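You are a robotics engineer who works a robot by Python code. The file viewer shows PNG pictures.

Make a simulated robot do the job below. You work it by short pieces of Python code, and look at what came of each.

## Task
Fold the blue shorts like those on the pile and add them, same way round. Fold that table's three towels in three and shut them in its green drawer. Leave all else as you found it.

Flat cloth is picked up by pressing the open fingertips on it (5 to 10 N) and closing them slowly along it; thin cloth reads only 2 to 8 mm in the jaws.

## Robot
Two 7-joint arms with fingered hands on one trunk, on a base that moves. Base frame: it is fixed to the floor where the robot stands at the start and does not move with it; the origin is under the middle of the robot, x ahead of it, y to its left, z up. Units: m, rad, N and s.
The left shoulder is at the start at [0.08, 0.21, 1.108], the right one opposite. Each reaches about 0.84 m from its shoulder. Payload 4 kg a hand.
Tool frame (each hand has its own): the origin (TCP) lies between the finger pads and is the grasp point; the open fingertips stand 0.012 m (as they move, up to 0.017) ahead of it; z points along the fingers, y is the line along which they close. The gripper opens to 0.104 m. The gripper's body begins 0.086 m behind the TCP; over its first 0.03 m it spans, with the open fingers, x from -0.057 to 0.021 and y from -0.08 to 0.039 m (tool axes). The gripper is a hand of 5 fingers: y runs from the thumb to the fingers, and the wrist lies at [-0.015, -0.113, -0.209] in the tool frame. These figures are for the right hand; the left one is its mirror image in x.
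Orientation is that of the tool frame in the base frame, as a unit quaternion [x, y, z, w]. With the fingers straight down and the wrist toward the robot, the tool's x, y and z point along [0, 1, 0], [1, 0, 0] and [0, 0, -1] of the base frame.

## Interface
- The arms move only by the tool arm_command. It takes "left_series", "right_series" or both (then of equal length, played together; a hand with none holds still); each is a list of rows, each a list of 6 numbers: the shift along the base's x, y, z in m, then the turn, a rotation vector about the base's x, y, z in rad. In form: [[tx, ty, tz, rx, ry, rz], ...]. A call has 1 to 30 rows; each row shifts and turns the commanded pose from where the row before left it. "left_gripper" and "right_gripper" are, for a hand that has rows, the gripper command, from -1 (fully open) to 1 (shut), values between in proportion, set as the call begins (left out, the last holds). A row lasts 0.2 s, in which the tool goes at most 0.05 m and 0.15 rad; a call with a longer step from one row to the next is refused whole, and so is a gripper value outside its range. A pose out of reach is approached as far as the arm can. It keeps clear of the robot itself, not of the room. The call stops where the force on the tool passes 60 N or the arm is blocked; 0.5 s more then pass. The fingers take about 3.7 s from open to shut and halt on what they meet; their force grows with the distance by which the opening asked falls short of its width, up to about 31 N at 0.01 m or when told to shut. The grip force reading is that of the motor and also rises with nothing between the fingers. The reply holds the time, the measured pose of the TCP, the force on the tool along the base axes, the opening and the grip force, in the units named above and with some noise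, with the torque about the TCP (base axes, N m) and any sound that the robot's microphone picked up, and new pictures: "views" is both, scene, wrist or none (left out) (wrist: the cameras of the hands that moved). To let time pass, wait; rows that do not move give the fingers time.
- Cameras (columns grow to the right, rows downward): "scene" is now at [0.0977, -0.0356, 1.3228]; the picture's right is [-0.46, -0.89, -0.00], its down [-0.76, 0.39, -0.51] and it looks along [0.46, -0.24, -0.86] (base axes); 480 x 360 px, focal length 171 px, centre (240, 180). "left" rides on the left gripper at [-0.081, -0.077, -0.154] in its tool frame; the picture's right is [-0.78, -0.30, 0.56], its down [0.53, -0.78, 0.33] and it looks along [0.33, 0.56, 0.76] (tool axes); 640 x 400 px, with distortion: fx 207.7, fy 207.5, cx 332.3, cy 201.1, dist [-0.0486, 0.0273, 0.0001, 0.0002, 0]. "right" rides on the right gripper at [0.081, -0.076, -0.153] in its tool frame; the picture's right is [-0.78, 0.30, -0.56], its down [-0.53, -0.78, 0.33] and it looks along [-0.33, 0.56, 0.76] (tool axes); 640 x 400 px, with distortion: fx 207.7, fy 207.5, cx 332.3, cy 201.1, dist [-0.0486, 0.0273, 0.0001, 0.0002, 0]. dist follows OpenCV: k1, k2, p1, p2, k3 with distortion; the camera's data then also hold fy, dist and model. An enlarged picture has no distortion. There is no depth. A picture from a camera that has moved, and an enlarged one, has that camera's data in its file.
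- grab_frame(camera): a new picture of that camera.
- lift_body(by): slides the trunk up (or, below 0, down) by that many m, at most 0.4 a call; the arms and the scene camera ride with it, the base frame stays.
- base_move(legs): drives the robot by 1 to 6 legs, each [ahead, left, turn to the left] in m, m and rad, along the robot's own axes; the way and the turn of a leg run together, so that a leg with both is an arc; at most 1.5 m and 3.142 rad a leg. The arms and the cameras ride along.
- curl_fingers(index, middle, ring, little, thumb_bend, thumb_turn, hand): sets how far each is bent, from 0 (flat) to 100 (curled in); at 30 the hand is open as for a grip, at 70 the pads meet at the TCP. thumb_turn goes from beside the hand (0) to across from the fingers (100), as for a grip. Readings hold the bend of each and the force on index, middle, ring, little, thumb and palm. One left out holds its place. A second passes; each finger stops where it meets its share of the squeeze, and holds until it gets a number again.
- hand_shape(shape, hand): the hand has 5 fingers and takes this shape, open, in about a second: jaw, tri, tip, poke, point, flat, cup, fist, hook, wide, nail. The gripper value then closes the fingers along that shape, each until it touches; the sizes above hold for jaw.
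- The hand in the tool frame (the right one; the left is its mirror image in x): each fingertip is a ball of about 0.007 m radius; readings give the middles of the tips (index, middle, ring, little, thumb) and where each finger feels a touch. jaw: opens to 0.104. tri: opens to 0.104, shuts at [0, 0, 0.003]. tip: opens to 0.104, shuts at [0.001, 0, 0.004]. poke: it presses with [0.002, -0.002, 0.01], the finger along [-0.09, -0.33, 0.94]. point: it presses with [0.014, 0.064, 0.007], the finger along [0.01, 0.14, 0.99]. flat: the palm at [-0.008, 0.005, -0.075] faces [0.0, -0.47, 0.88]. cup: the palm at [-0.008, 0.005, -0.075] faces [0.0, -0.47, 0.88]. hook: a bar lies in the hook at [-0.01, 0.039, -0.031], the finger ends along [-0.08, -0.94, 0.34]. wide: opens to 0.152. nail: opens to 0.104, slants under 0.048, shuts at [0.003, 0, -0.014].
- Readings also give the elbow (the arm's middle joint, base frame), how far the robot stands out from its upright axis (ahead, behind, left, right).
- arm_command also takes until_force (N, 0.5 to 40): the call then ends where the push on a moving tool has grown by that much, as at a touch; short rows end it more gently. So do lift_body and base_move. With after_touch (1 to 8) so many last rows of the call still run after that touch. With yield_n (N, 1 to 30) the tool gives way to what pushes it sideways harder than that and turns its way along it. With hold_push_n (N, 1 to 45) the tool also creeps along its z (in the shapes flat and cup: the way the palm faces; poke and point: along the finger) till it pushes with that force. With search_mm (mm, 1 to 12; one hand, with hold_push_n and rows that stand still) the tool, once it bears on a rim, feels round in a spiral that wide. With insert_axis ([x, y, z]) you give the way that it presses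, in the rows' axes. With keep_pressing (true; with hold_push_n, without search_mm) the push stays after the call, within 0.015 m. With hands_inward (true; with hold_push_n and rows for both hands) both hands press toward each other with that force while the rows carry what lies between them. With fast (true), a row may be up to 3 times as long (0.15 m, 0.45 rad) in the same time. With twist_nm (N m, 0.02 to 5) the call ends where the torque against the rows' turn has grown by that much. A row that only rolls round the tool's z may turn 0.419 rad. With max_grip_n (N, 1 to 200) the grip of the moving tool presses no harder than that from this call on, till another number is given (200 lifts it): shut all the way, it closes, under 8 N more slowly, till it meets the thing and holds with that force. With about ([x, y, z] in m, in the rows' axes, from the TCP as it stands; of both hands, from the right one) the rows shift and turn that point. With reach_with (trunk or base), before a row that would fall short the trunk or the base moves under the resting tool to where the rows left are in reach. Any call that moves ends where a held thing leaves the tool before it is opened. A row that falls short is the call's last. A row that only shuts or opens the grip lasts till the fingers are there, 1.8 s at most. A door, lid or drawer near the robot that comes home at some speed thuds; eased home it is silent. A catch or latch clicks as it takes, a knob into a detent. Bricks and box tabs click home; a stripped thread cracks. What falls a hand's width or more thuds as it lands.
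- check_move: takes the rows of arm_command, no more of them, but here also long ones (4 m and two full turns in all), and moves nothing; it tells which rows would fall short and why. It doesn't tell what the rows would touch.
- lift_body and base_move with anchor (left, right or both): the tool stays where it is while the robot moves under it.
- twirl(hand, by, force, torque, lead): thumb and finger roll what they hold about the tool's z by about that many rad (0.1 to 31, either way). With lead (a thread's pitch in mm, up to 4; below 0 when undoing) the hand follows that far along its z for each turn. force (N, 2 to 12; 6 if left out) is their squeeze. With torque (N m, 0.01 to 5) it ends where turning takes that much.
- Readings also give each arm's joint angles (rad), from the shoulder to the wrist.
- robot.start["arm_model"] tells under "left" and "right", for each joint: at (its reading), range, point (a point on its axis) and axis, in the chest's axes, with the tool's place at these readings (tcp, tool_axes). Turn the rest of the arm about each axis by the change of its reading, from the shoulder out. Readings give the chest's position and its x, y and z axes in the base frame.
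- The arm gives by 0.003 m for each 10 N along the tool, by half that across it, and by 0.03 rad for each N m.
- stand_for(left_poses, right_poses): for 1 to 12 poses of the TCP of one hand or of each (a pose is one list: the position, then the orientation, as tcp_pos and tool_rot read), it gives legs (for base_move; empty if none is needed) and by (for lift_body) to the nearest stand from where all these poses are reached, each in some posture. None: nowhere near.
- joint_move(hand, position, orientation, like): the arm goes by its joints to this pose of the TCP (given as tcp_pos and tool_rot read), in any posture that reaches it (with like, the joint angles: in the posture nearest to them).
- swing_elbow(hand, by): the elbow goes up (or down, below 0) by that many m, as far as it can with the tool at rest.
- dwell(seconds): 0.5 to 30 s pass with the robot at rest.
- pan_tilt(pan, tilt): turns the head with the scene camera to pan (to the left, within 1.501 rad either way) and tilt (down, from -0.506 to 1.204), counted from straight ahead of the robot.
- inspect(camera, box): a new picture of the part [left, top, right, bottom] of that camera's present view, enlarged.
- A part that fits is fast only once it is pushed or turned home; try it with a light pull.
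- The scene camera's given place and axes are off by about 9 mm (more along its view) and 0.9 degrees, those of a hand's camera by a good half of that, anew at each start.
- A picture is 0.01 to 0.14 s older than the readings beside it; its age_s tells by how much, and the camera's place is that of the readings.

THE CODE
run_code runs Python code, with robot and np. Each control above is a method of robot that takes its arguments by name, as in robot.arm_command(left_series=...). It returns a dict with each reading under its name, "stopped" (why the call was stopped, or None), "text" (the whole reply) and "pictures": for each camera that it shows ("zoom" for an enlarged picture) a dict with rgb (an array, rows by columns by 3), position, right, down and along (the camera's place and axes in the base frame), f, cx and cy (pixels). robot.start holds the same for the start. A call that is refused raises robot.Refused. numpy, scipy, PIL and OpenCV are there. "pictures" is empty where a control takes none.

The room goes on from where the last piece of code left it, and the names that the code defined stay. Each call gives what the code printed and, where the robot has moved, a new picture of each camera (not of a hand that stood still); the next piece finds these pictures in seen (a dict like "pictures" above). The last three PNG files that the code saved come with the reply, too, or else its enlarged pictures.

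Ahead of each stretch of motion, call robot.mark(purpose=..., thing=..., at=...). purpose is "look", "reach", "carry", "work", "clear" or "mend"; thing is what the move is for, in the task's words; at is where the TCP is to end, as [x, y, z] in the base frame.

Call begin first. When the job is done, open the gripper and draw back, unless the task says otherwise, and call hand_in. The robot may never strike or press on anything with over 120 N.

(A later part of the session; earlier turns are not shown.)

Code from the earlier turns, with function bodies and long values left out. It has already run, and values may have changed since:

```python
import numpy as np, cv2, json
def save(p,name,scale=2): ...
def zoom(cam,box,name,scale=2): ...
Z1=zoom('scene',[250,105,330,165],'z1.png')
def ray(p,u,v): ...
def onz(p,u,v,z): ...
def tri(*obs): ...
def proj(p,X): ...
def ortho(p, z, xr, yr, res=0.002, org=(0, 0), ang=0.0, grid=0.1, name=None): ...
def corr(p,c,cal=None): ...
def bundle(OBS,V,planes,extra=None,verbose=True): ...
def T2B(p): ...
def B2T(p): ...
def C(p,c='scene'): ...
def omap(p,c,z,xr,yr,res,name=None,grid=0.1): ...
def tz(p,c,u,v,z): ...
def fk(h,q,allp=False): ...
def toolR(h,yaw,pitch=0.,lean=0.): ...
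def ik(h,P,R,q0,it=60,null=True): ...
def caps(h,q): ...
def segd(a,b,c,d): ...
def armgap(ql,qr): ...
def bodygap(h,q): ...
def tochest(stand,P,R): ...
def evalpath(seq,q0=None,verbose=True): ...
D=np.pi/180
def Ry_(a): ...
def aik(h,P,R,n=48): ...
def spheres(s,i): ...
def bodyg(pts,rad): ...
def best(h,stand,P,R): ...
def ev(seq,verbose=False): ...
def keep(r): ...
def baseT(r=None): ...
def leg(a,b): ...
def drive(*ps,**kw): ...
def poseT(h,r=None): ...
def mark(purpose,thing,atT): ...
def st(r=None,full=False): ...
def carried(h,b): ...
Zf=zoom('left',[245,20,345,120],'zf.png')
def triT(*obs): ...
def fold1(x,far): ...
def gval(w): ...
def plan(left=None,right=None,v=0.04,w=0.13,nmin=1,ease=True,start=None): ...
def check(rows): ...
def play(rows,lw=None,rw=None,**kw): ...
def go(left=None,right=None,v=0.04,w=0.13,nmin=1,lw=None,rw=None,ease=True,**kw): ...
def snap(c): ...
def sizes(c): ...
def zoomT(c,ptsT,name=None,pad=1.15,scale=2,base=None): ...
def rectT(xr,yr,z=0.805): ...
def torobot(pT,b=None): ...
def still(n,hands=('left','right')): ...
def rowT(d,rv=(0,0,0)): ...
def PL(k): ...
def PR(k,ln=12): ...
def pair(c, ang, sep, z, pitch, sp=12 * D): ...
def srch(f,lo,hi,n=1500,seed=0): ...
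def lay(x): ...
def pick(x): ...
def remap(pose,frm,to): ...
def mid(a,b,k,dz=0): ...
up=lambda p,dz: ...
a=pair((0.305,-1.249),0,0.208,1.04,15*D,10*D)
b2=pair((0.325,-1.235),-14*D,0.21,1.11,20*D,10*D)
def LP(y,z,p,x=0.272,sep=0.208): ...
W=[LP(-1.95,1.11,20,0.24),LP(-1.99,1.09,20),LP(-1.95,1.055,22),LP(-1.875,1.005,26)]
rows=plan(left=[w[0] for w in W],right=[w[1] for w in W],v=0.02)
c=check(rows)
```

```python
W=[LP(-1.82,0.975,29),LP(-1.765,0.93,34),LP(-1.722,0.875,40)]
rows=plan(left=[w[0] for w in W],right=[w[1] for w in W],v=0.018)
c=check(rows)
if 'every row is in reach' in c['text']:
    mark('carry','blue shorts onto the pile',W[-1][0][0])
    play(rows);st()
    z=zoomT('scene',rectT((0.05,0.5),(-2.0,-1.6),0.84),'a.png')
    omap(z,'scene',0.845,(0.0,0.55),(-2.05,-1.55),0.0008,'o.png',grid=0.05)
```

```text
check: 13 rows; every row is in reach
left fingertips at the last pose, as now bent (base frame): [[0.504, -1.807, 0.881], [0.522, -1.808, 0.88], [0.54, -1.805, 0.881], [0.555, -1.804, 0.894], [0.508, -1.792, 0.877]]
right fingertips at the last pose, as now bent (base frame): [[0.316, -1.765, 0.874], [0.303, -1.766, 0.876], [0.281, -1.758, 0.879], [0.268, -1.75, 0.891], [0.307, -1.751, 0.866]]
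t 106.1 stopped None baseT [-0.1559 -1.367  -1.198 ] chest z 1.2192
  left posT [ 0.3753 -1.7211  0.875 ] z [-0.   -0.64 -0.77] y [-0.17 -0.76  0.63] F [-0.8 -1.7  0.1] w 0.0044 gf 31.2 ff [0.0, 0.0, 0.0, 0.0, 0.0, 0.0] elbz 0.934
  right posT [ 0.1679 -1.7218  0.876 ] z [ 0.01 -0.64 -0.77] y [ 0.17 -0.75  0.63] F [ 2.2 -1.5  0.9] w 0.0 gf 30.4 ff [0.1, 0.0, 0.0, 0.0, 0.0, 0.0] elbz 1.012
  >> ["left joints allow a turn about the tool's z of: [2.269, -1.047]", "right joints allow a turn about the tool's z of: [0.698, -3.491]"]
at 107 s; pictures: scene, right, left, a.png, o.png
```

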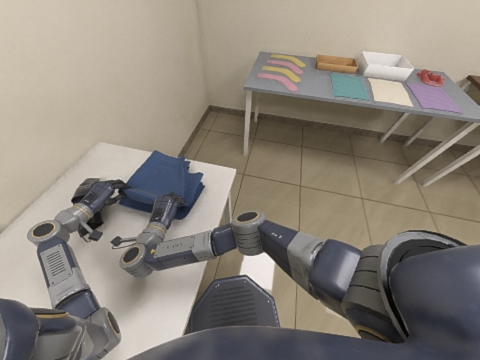

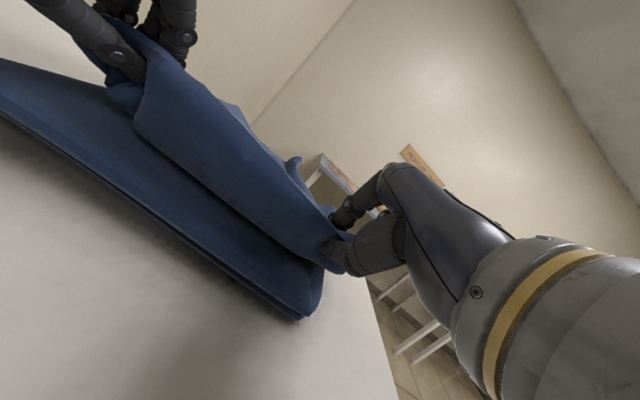

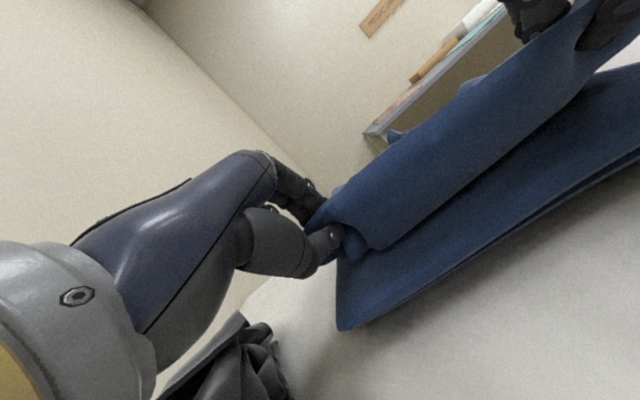

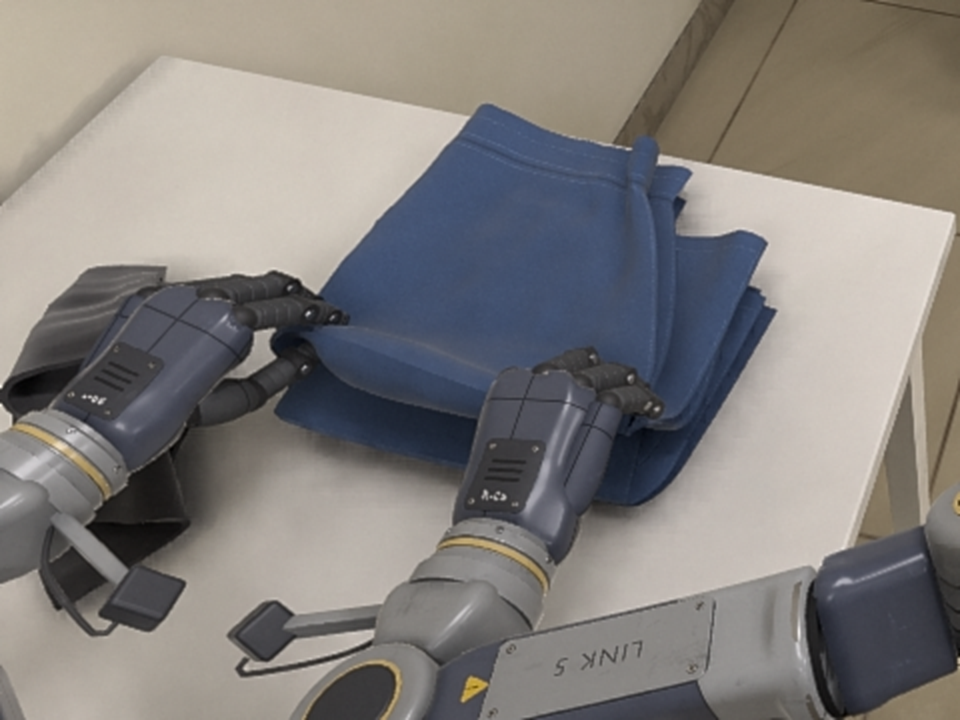

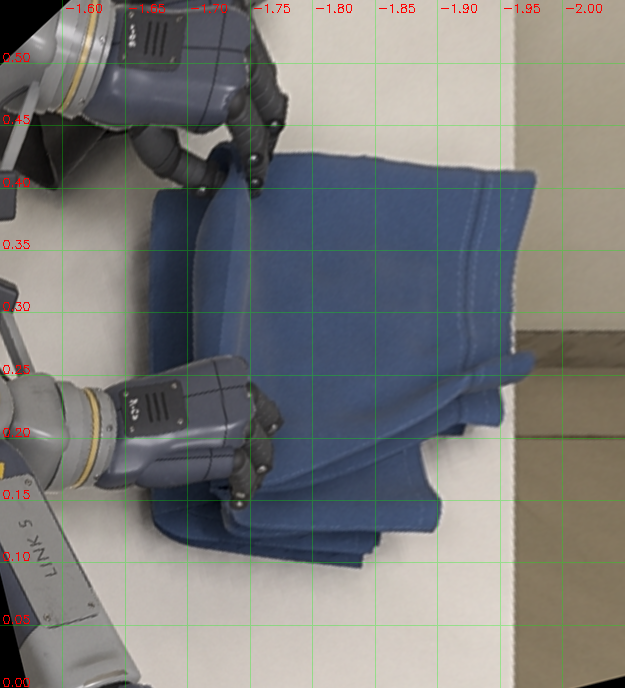

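```python
W=[LP(-1.707,0.859,42,0.270)]
mark('carry','blue shorts onto the pile',W[-1][0][0])
r=go(left=[w[0] for w in W],right=[w[1] for w in W],v=0.01)
mark('clear','blue shorts',[0.37,-1.62,0.95])
r=keep(robot.arm_command(**still(5),left_gripper=gval(0.036),right_gripper=gval(0.036)))
W=[LP(-1.675,0.868,42,0.268),LP(-1.65,0.905,38,0.262),LP(-1.64,0.97,30,0.25)]
rows=plan(left=[w[0] for w in W],right=[w[1] for w in W],v=0.018)
c=check(rows)
if 'every row is in reach' in c['text']:
    play(rows);st()
    z=zoomT('scene',rectT((0.05,0.5),(-2.0,-1.6),0.84),'a.png')
    omap(z,'scene',0.845,(0.0,0.55),(-2.05,-1.55),0.0008,'o.png',grid=0.05)
```

```text
check: 10 rows; every row is in reach
left fingertips at the last pose, as now bent (base frame): [[0.493, -1.731, 0.979], [0.509, -1.736, 0.981], [0.524, -1.74, 0.985], [0.54, -1.741, 0.998], [0.515, -1.691, 0.955]]
right fingertips at the last pose, as now bent (base frame): [[0.308, -1.698, 0.977], [0.291, -1.697, 0.979], [0.274, -1.696, 0.984], [0.261, -1.692, 0.997], [0.3, -1.653, 0.953]]
t 113.0 stopped None baseT [-0.1559 -1.367  -1.198 ] chest z 1.2193
  left posT [ 0.3545 -1.64    0.9696] z [-0.   -0.51 -0.86] y [-0.17 -0.85  0.5 ] F [ 3.2 -1.1 -1.8] w 0.038 gf 0.0 ff [0.0, 0.1, 0.0, 0.0, 0.0, 0.0] elbz 0.937
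  right posT [ 0.1458 -1.6403  0.9687] z [-0.   -0.5  -0.87] y [ 0.18 -0.85  0.49] F [ 0.5  0.3 -0.4] w 0.0356 gf 0.2 ff [0.0, 0.1, 0.0, 0.0, 0.1, 0.0] elbz 0.99
  >> ["left joints allow a turn about the tool's z of: [2.618, -1.571]", "right joints allow a turn about the tool's z of: [1.571, -4.538]"]
at 113 s; pictures: scene, right, left, a.png, o.png
```

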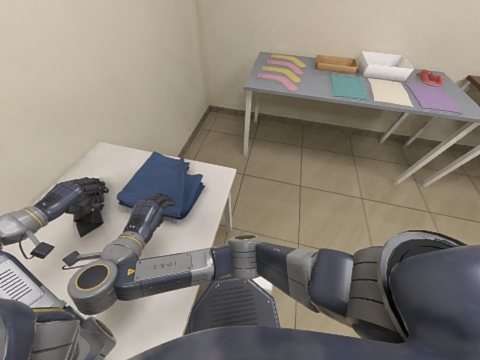

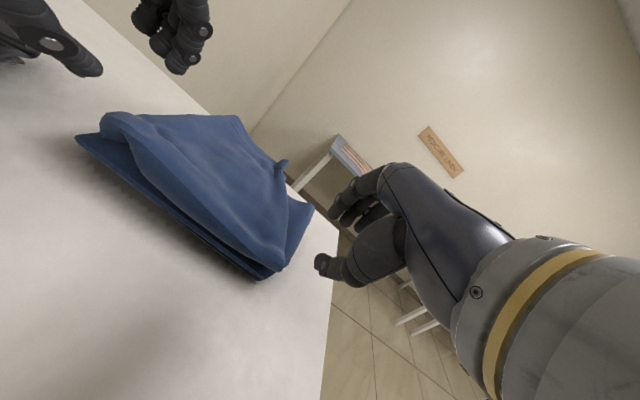

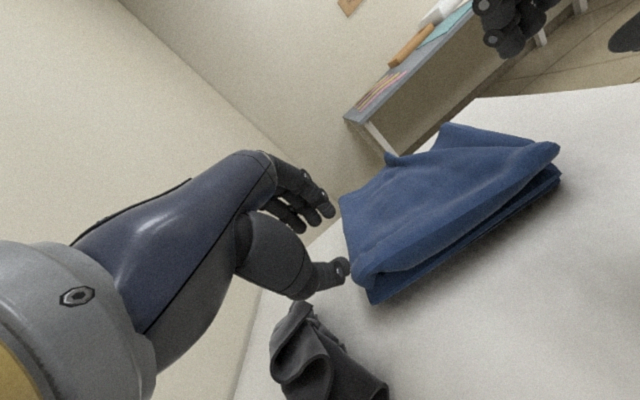

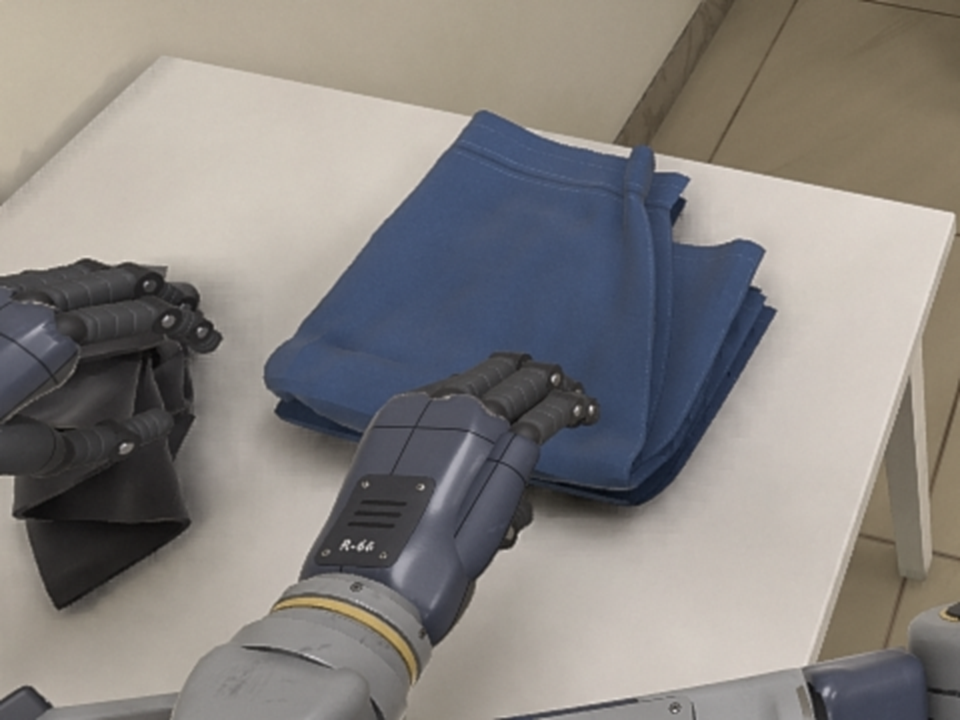

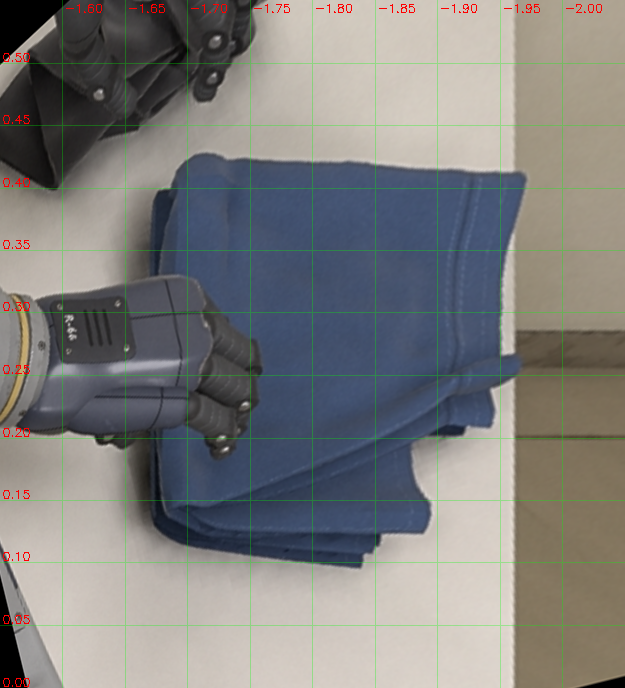

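```python
S8=z;L8,R8=snap('left'),snap('right')
za=zoom('left',[325,105,575,315],'a.png',1.6)
zb=zoom('right',[60,95,330,295],'b.png',1.6)
zc_=zoomT('scene',rectT((0.2,0.3),(-1.97,-1.87),0.85),'c.png')
print('waist corner far',triT((S8,'scene',2,483,111),(R8,'right',1,237,115),(L8,'left',1,338,199)))
print('curl',triT((S8,'scene',2,643,148),(R8,'right',1,287,160),(L8,'left',1,385,155)))
print('hem',triT((S8,'scene',2,765,249),(R8,'right',1,314,208),(L8,'left',1,441,125)))
print('fold near',triT((R8,'right',1,279,270),(L8,'left',1,560,146)))
```

```text
waist corner far (array([ 0.3917, -1.9534,  0.8671]), array([0.0021, 0.0015, 0.0021]))
curl (array([ 0.2428, -1.9423,  0.8742]), array([0.0018, 0.0016, 0.0015]))
hem (array([ 0.1268, -1.8902,  0.8556]), array([0.008 , 0.0016, 0.0089]))
fold near (array([ 0.1416, -1.6747,  0.8624]), array([0.0006, 0.0006]))
at 113 s; pictures: a.png, b.png, c.png
```

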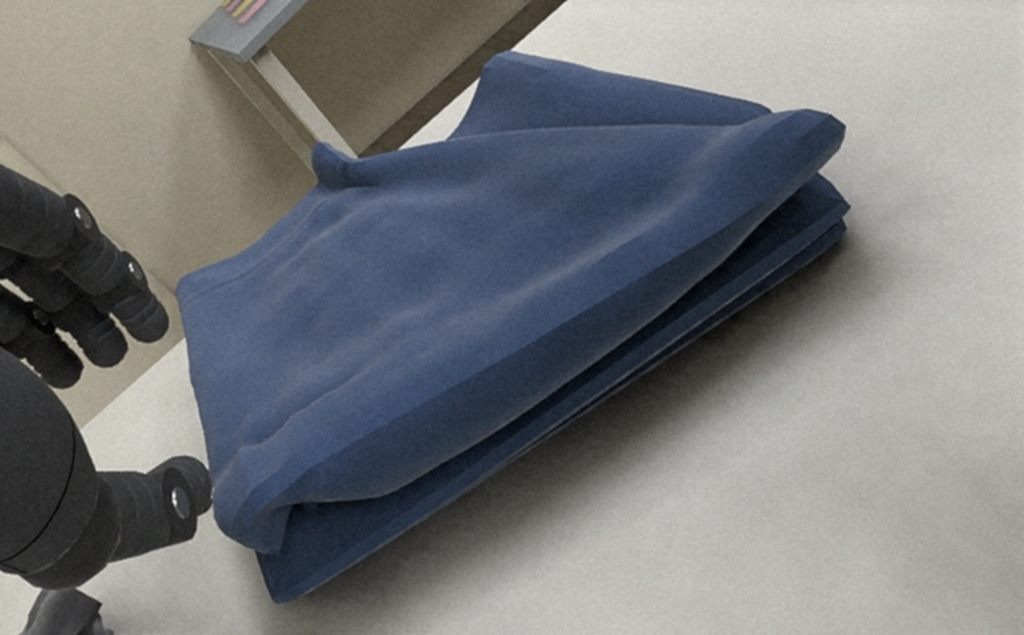

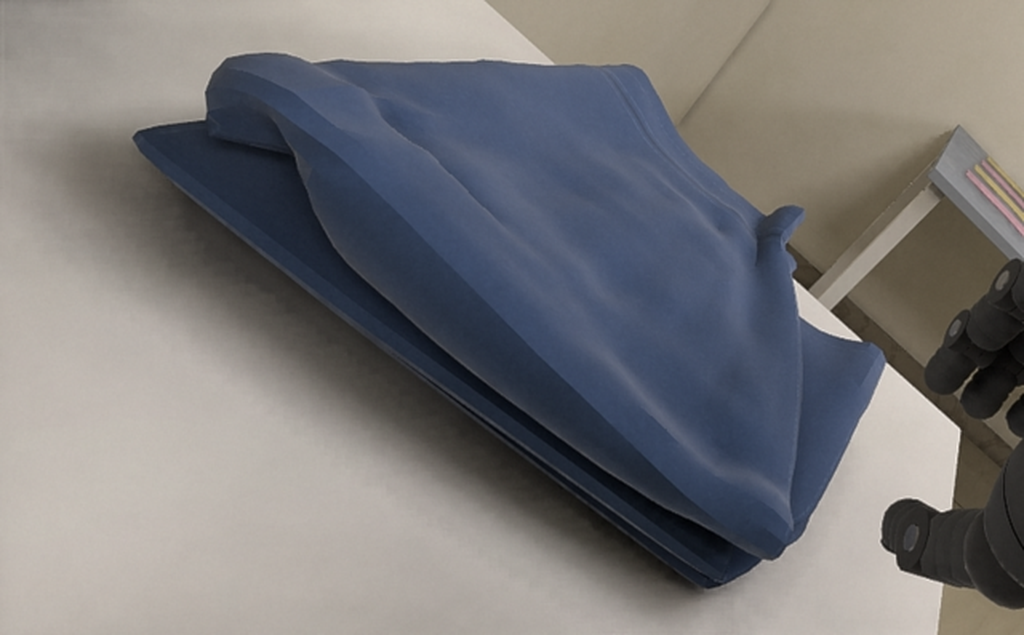

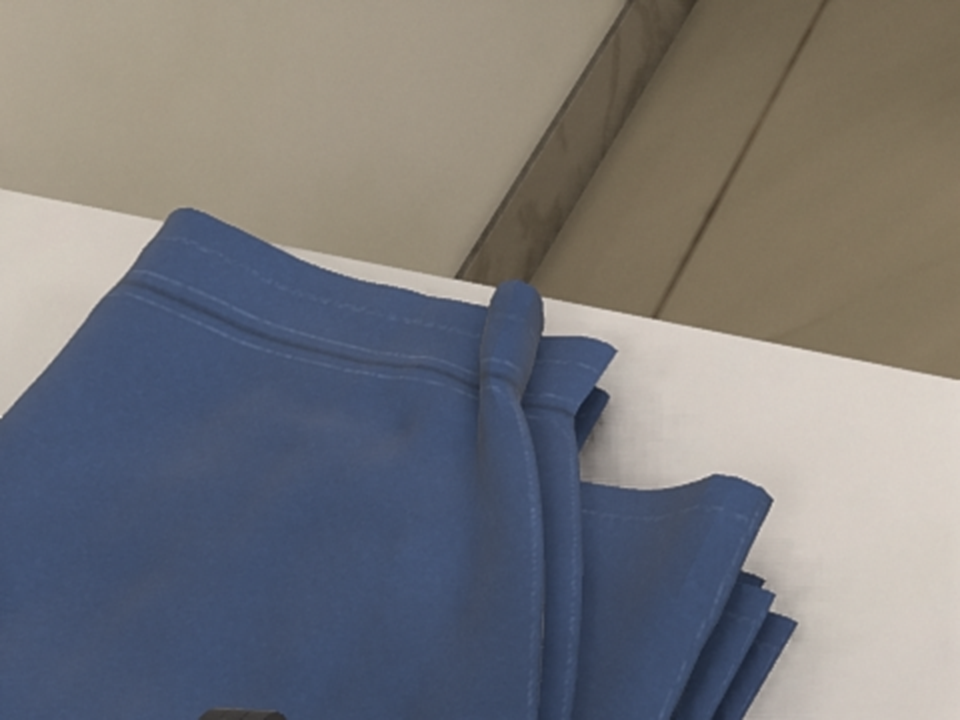

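```python
HEAP=[[x,y,z] for x in (0.42,0.62) for y in (-1.74,-1.49) for z in (0.8,0.92)]
H8=zoom('left',[250,285,410,400],'h8.png',1.6)
SH=(-0.19,-1.55,-5*D)
mark('reach','dark towel',carried('left',SH))
drive(SH);st()
H9=zoomT('scene',HEAP,'h9.png',pad=1.0,scale=2.5)
```

```text
legs [[ 0.087 -0.176  1.111]] -> [-0.1912 -1.5475 -0.086 ] stopped None
t 116.5 stopped None baseT [-0.1912 -1.5475 -0.086 ] chest z 1.2193
  left posT [ 0.2816 -1.214   0.9698] z [ 0.45 -0.23 -0.86] y [ 0.68 -0.54  0.5 ] F [ 1.3  0.8 -0.6] w 0.038 gf 0.0 ff [0.0, 0.0, 0.0, 0.0, 0.0, 0.1] elbz 0.937
  right posT [ 0.1886 -1.4006  0.9687] z [ 0.45 -0.22 -0.87] y [ 0.84 -0.22  0.49] F [ 1.5 -0.2 -0.5] w 0.0356 gf 0.0 ff [0.1, 0.1, 0.0, 0.0, 0.0, 0.0] elbz 0.99
at 116 s; pictures: scene, right, left, h8.png, h9.png
```

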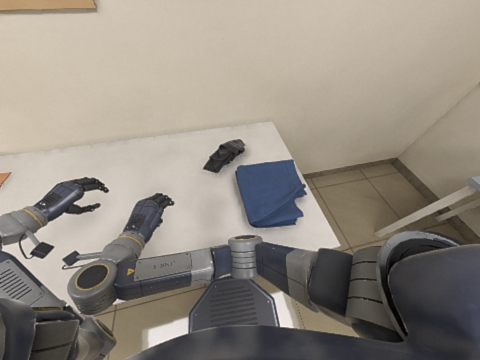

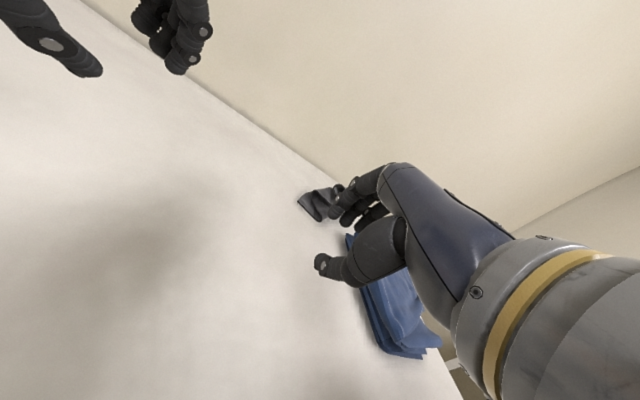

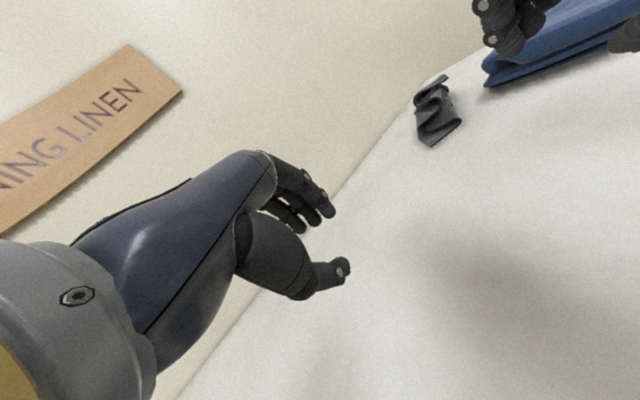

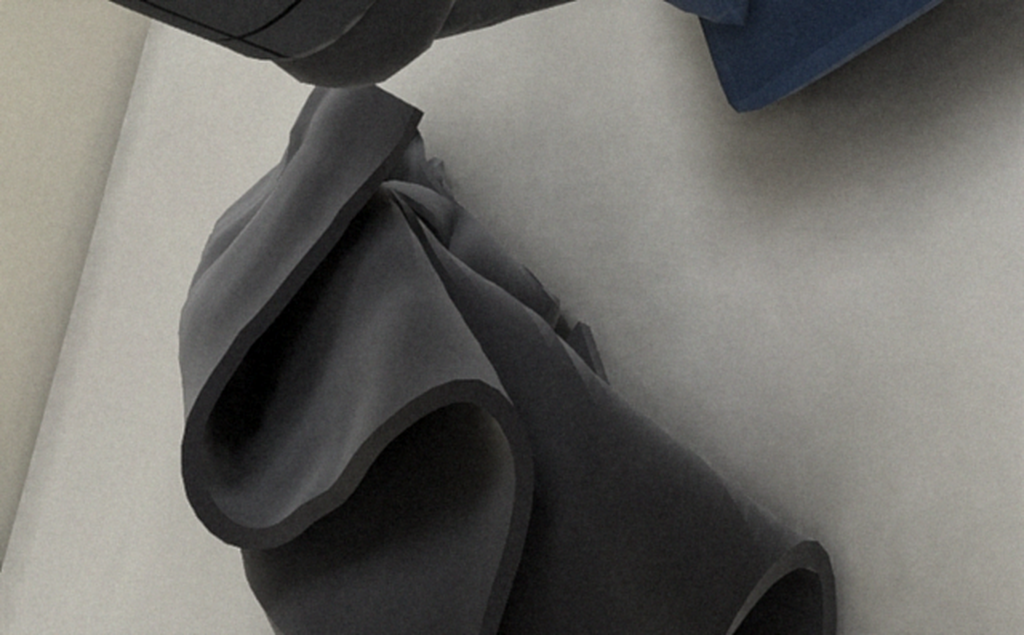

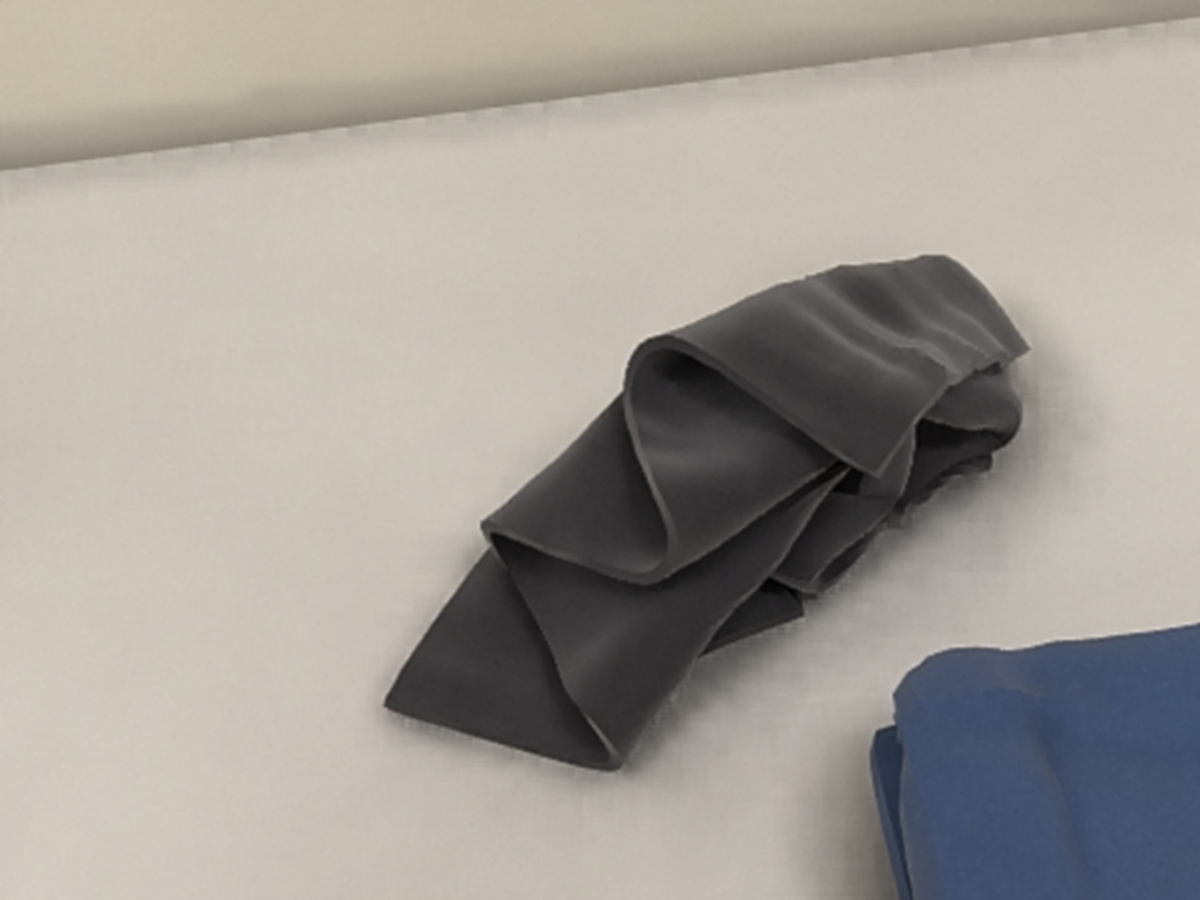

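```python
H9l=zoomT('left',HEAP,'h9l.png',pad=1.0,scale=2);H9r=zoomT('right',HEAP,'h9r.png',pad=1.0,scale=2)
S=(H9,'scene',2.5);F=(Zf,'left',2);H=(H8,'left',1.6);Z=(Z1,'scene',2)
A_=triT(S+(385,707),F+(590,722),Z+(197,359));print('A',A_)
B_=triT(S+(878,472),F+(692,152),H+(421,113),Z+(309,231));print('B',B_)
print('C',triT(S+(1029,348),Z+(305,213)))
print('D',triT(S+(803,612),F+(774,393),H+(585,322)))
k1=triT(S+(618,766),F+(753,562),Z+(290,348));k2=triT(S+(483,528),F+(522,547),Z+(187,297));k3=triT(S+(660,578),F+(640,395),Z+(277,265),H+(525,450));k4=triT(S+(632,365),F+(478,290),H+(185,470),Z+(203,228))
print(k1,k2,k3,k4)
pts=[A_[0],k1[0],k2[0],k3[0],k4[0],B_[0]];print([round(np.linalg.norm(a-b),3) for a,b in zip(pts,pts[1:])],sum(np.linalg.norm(a-b) for a,b in zip(pts,pts[1:])))
```

```text
A (array([ 0.4735, -1.5314,  0.8053]), array([0.0021, 0.0025, 0.002 ]))
B (array([ 0.476 , -1.6963,  0.8739]), array([0.0016, 0.0014, 0.0019, 0.002 ]))
C (array([ 0.5188, -1.7558,  0.8709]), array([0.0037, 0.0037]))
D (array([ 0.4811, -1.6714,  0.807 ]), array([0.0015, 0.0015, 0.0014]))
(array([ 0.4296, -1.6004,  0.8079]), array([0.0007, 0.0011, 0.0006])) (array([ 0.5139, -1.5725,  0.8386]), array([0.0021, 0.0029, 0.0015])) (array([ 0.461 , -1.6214,  0.8591]), array([0.0009, 0.0042, 0.0058, 0.002 ])) (array([ 0.5373, -1.6325,  0.8825]), array([0.0076, 0.0061, 0.0072, 0.0074]))
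[np.float64(0.082), np.float64(0.094), np.float64(0.075), np.float64(0.081), np.float64(0.089)] 0.42017310005141567
at 116 s; pictures: h9l.png, h9r.png
```

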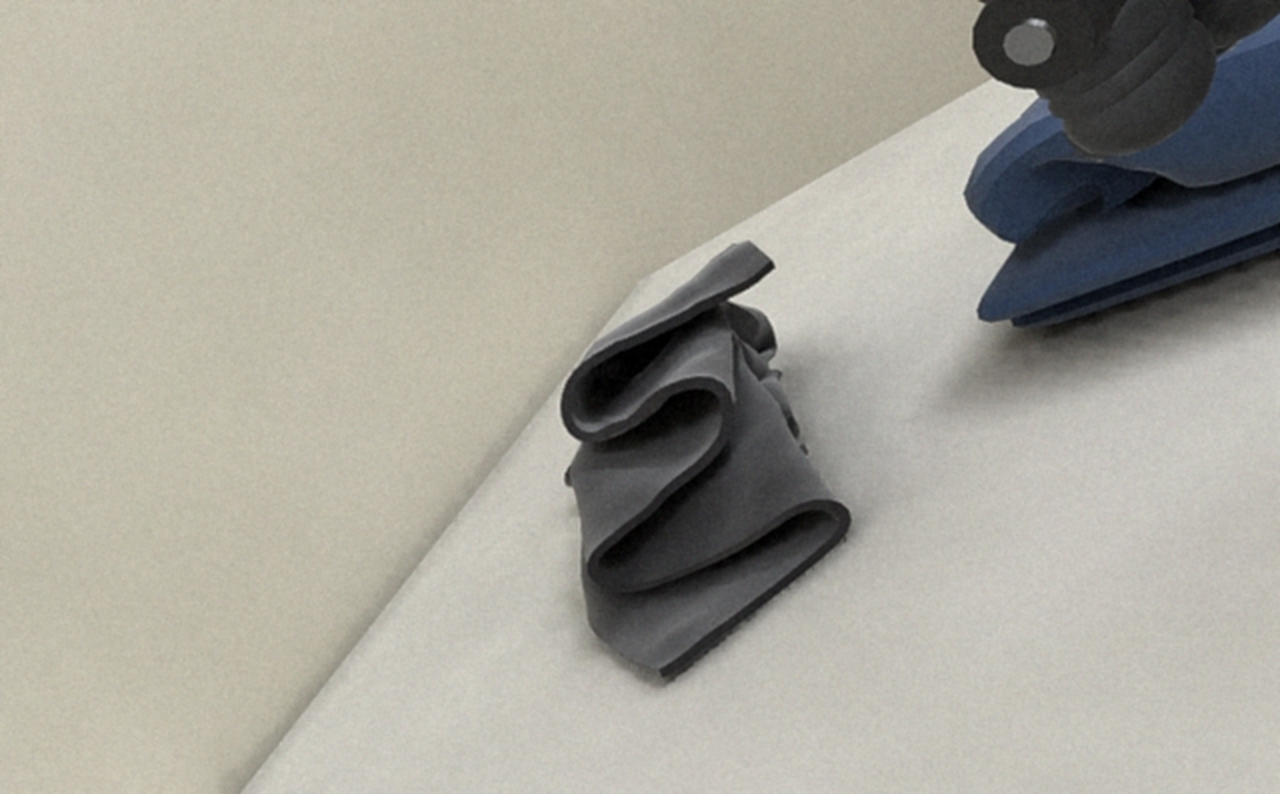

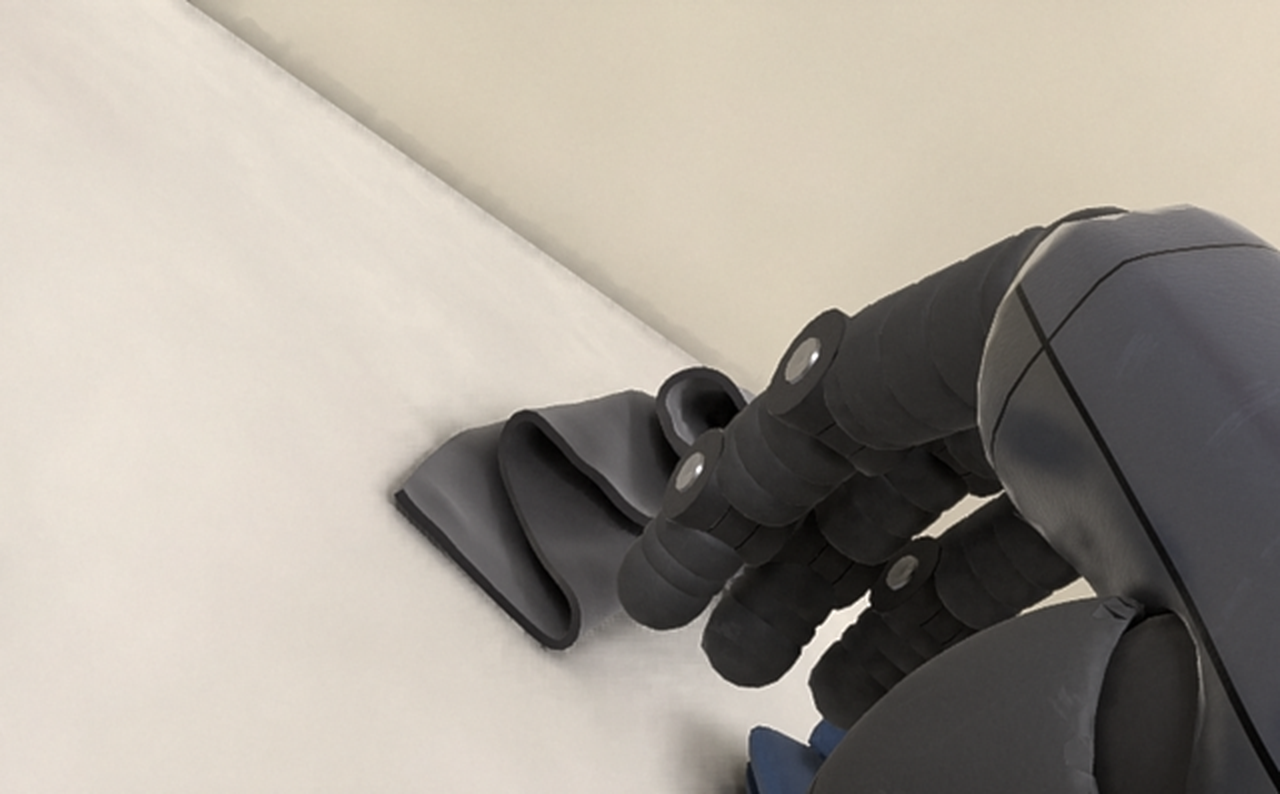

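```python
RB=toolR('right',42*D,33*D,0);PB=np.array([0.494,-1.696,0.873])
RA=toolR('left',-70*D,0,8*D)
b=baseT();s0=(*b,1.219)
ev([(s0,([0.40,-1.40,0.93],RA),(PB,RB)),(s0,([0.47,-1.545,0.812],RA),([0.42,-1.78,1.08],toolR('right',50*D,33*D,0)))],True)
pre=(PB-0.065*RB[:,2],RB)
rows=plan(left=[([0.33,-1.30,0.96],toolR('left',-50*D,15*D,4*D)),([0.40,-1.42,0.92],RA)],right=[([0.33,-1.62,1.0],toolR('right',15*D,30*D,0)),pre])
c=check(rows)
if 'every row is in reach' in c['text']:
    mark('reach','dark towel, top corner',pre[0])
    play(rows,lw=0.042,rw=0.05);st()
    Hr=zoomT('right',[PB+d for d in np.array([[.04,.04,.03],[-.04,-.04,-.04],[.04,-.04,0],[-.04,.04,0]])],'a.png',scale=1.6)
    Hl=zoomT('left',[PB+d for d in np.array([[.04,.04,.03],[-.04,-.04,-.04],[.04,-.04,0],[-.04,.04,0]])],'b.png',scale=1.6)
```

```text
d0.452 m0.46 ph0.4 ez1.00 bg0.10 [ 0.5  0.8 -0.6  1.3  0.9 -1.5 -1. ] | d0.540 m1.05 ph0.4 ez0.99 bg0.08 [ 0.3  0.8 -0.5  0.8  1.5 -0.8 -1.3] gap 0.257
d0.558 m0.89 ph0.4 ez1.02 bg0.08 [ 0.   0.9 -0.5  0.6  0.9 -1.  -1.1] | d0.468 m0.70 ph0.4 ez1.03 bg0.11 [ 0.6  1.  -0.5  1.2  1.4 -1.3 -0.9] gap 0.253
check: 13 rows; every row is in reach
left fingertips at the last pose, as now bent (base frame): [[0.59, -1.527, 0.915], [0.607, -1.525, 0.919], [0.622, -1.523, 0.924], [0.636, -1.522, 0.938], [0.587, -1.476, 0.917]]
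right fingertips at the last pose, as now bent (base frame): [[0.622, -1.792, 0.938], [0.631, -1.806, 0.938], [0.638, -1.821, 0.942], [0.642, -1.836, 0.953], [0.588, -1.82, 0.911]]
t 119.7 stopped None baseT [-0.1912 -1.5476 -0.086 ] chest z 1.2196
  left posT [ 0.4002 -1.4207  0.9202] z [ 0.13  0.05 -0.99] y [ 0.34 -0.94 -0.  ] F [2.1 1.5 0. ] w 0.0419 gf 0.1 ff [0.0, 0.0, 0.0, 0.0, 0.1, 0.0] elbz 1.028
  right posT [ 0.4672 -1.7201  0.9277] z [ 0.4   0.37 -0.84] y [0.63 0.56 0.54] F [-0.8  1.3 -0.7] w 0.0476 gf 0.0 ff [0.0, 0.0, 0.1, 0.1, 0.0, 0.0] elbz 0.973
  >> ["left joints allow a turn about the tool's z of: [2.094, -4.014]", "right joints allow a turn about the tool's z of: [3.491, -1.222]"]
at 120 s; pictures: scene, right, left, a.png, b.png
```

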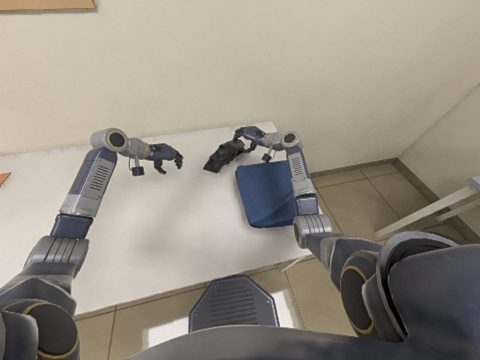

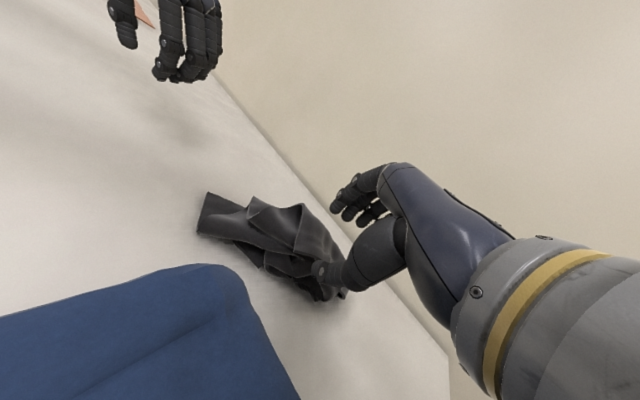

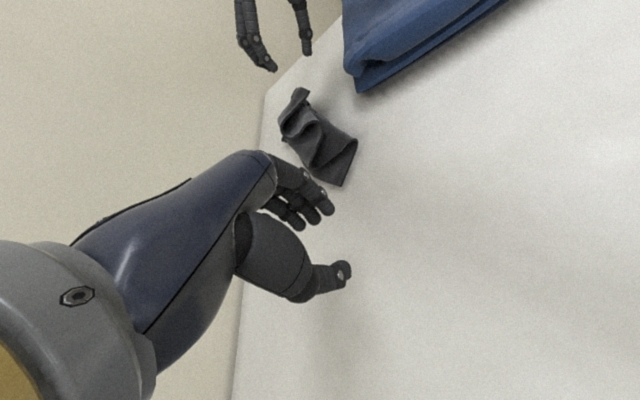

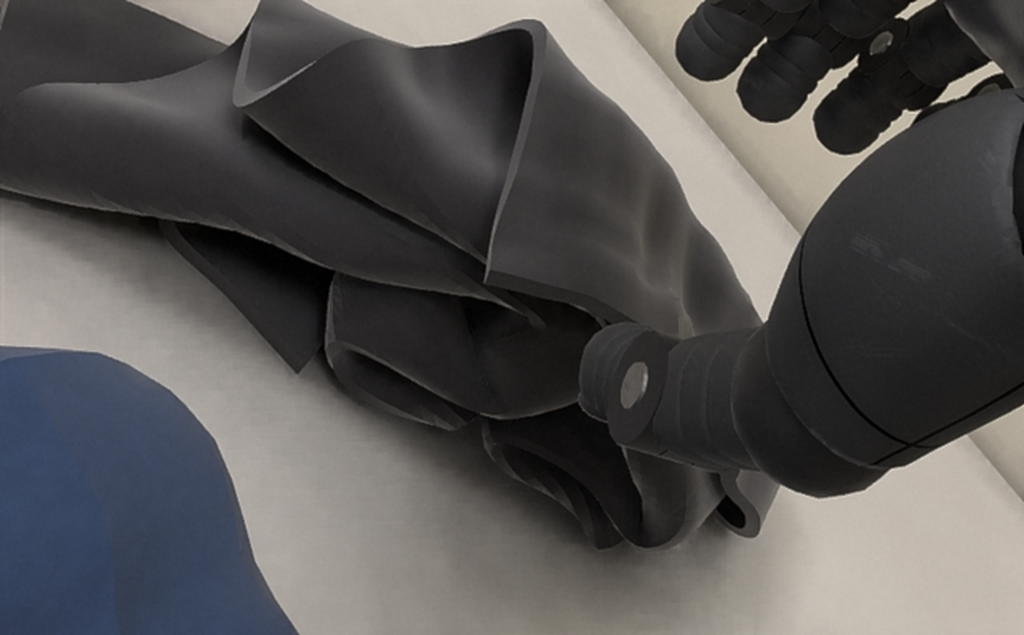

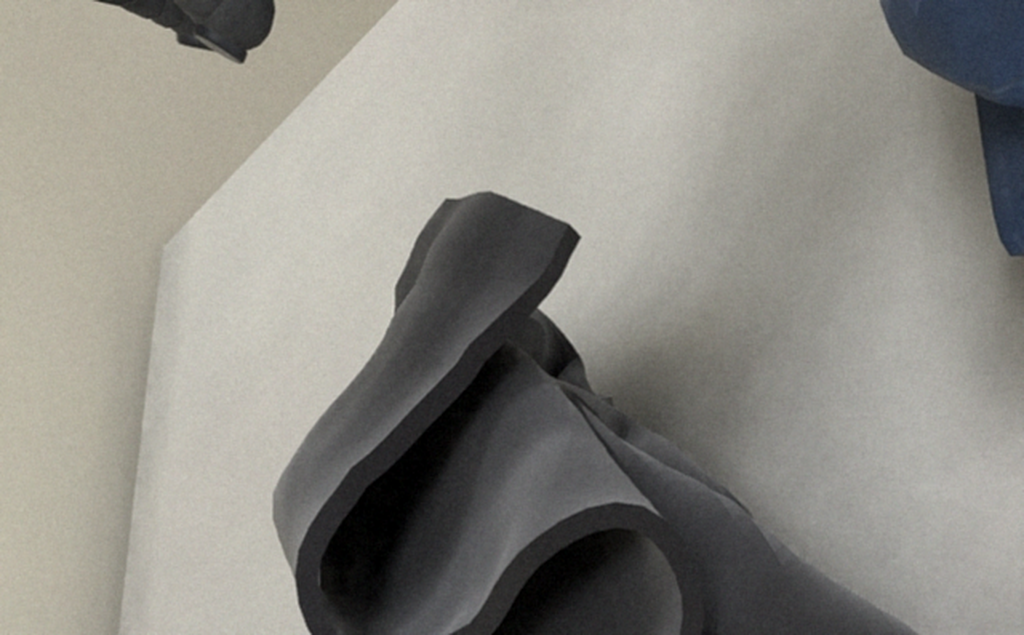

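```python
Rr=(Hr,'right',1.6);Ll=(Hl,'left',1.6)
print('B',triT(Rr+(487,275),Ll+(574,230),S+(878,472),H+(421,113)))
print('D',triT(Rr+(299,372),S+(803,612),H+(585,322)))
print('lower loop tip',triT(Rr+(340,375),S+(812,594)))
print('ridge apex',triT(Rr+(545,325),S+(858,468),Ll+(505,345)))
print('short edge',tz(Hr,'right',600/1.6,305/1.6,0.876),tz(H9,'scene',925/2.5,413/2.5,0.876))
print('long edge',tz(Hr,'right',505/1.6,180/1.6,0.874),tz(H9,'scene',800/2.5,425/2.5,0.874))
```

```text
B (array([ 0.4735, -1.6954,  0.876 ]), array([0.001 , 0.0005, 0.0013, 0.0007]))
D (array([ 0.4823, -1.6724,  0.8066]), array([0.0011, 0.0021, 0.0011]))
lower loop tip (array([ 0.4964, -1.676 ,  0.8009]), array([0.0012, 0.0012]))
ridge apex (array([ 0.5031, -1.6995,  0.8584]), array([0.0053, 0.0091, 0.0064]))
short edge [ 0.5008 -1.7116  0.876 ] [ 0.4966 -1.7145  0.876 ]
long edge [ 0.5027 -1.673   0.874 ] [ 0.5016 -1.6748  0.874 ]
at 120 s; pictures: none, as the robot has not moved
```

```python
PB=np.array([0.494,-1.696,0.8745])
mark('reach','dark towel, top corner',PB)
r=go(right=[(PB,RB)],v=0.015)
zoomT('right',[PB+d for d in np.array([[.04,.04,.03],[-.04,-.04,-.04],[.04,-.04,0],[-.04,.04,0]])],'a.png',scale=1.2)
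r=keep(robot.arm_command(**still(10,('right',)),right_gripper=1));st()
zoomT('right',[PB+d for d in np.array([[.04,.04,.03],[-.04,-.04,-.04],[.04,-.04,0],[-.04,.04,0]])],'b.png',scale=1.2)
zoomT('left',[PB+d for d in np.array([[.04,.04,.03],[-.04,-.04,-.04],[.04,-.04,0],[-.04,.04,0]])],'c.png',scale=1.2);
```

```text
t 126.0 stopped None baseT [-0.1912 -1.5476 -0.086 ] chest z 1.2196
  left posT [ 0.4    -1.4208  0.9199] z [ 0.13  0.05 -0.99] y [ 0.34 -0.94  0.  ] F [ 2.   0.8 -1. ] w 0.0419 gf 0.1 ff [0.0, 0.0, 0.0, 0.0, 0.0, 0.0] elbz 1.027
  right posT [ 0.4946 -1.6962  0.8741] z [ 0.41  0.36 -0.84] y [0.62 0.56 0.55] F [-1.2 -0.2  0.2] w 0.0 gf 30.8 ff [0.0, 0.0, 0.1, 0.1, 0.0, 0.0] elbz 0.982
  >> ["right joints allow a turn about the tool's z of: [2.967, -0.698]"]
at 126 s; pictures: scene, right, a.png, b.png, c.png
```

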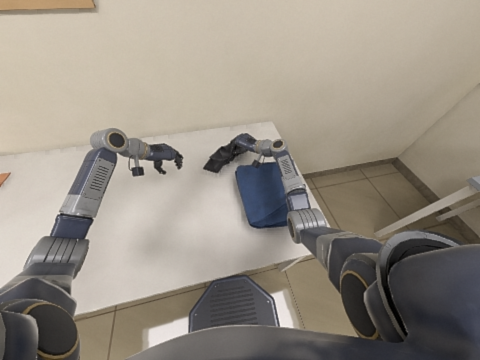

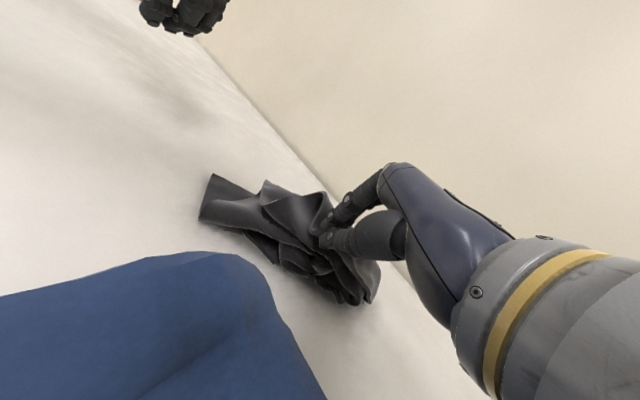

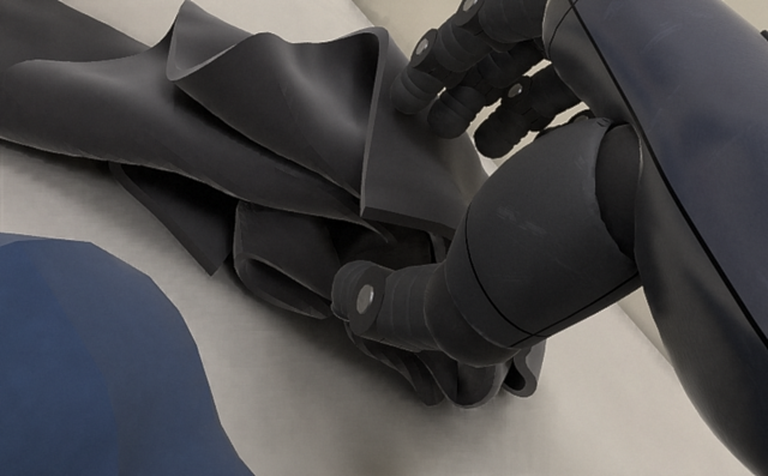

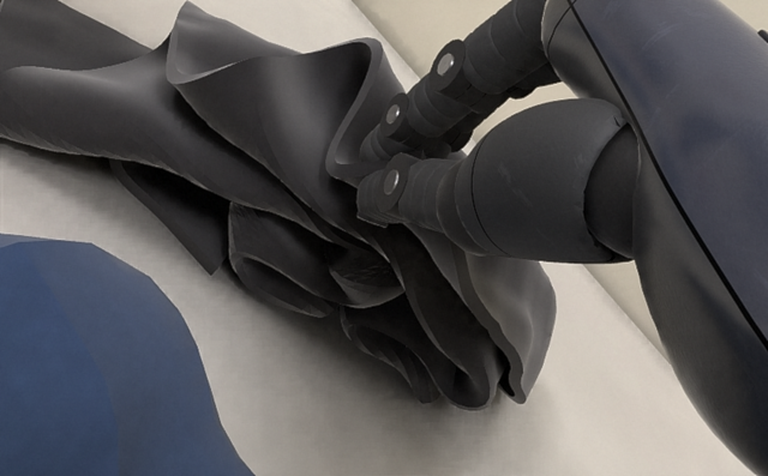

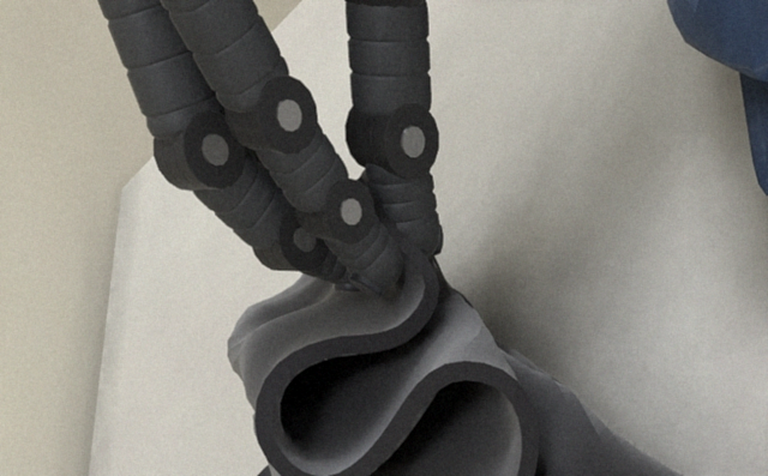

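```python
mark('work','dark towel, lift the top corner',[0.50,-1.70,1.09])
rows=plan(right=[([0.497,-1.693,0.96],RB),([0.50,-1.70,1.09],toolR('right',42*D,40*D,0))],v=0.022)
c=check(rows);play(rows);st()
HB=[[x,y,z] for x in (0.42,0.6) for y in (-1.76,-1.49) for z in (0.8,1.1)]
Hs=zoomT('scene',HB,'a.png',pad=1.0,scale=2.2)
Hl=zoomT('left',HB,'b.png',pad=1.0,scale=1.8)
```

```text
check: 11 rows; every row is in reach
right fingertips at the last pose, as now bent (base frame): [[0.644, -1.784, 1.092], [0.654, -1.793, 1.091], [0.655, -1.818, 1.09], [0.658, -1.834, 1.101], [0.638, -1.793, 1.084]]
t 128.6 stopped None baseT [-0.1912 -1.5476 -0.086 ] chest z 1.2196
  left posT [ 0.4    -1.4208  0.9198] z [ 0.13  0.05 -0.99] y [ 0.34 -0.94  0.  ] F [ 1.9  1.1 -0.8] w 0.0419 gf 0.1 ff [0.0, 0.0, 0.0, 0.0, 0.0, 0.0] elbz 1.027
  right posT [ 0.4999 -1.7003  1.0907] z [ 0.48  0.43 -0.77] y [0.57 0.52 0.64] F [ 1.2  0.6 -1.4] w 0.0 gf 31.2 ff [0.1, 0.1, 0.0, 0.1, 0.0, 0.0] elbz 1.024
  >> ["right joints allow a turn about the tool's z of: [3.142, -1.047]"]
at 131 s; pictures: scene, right, a.png, b.png
```

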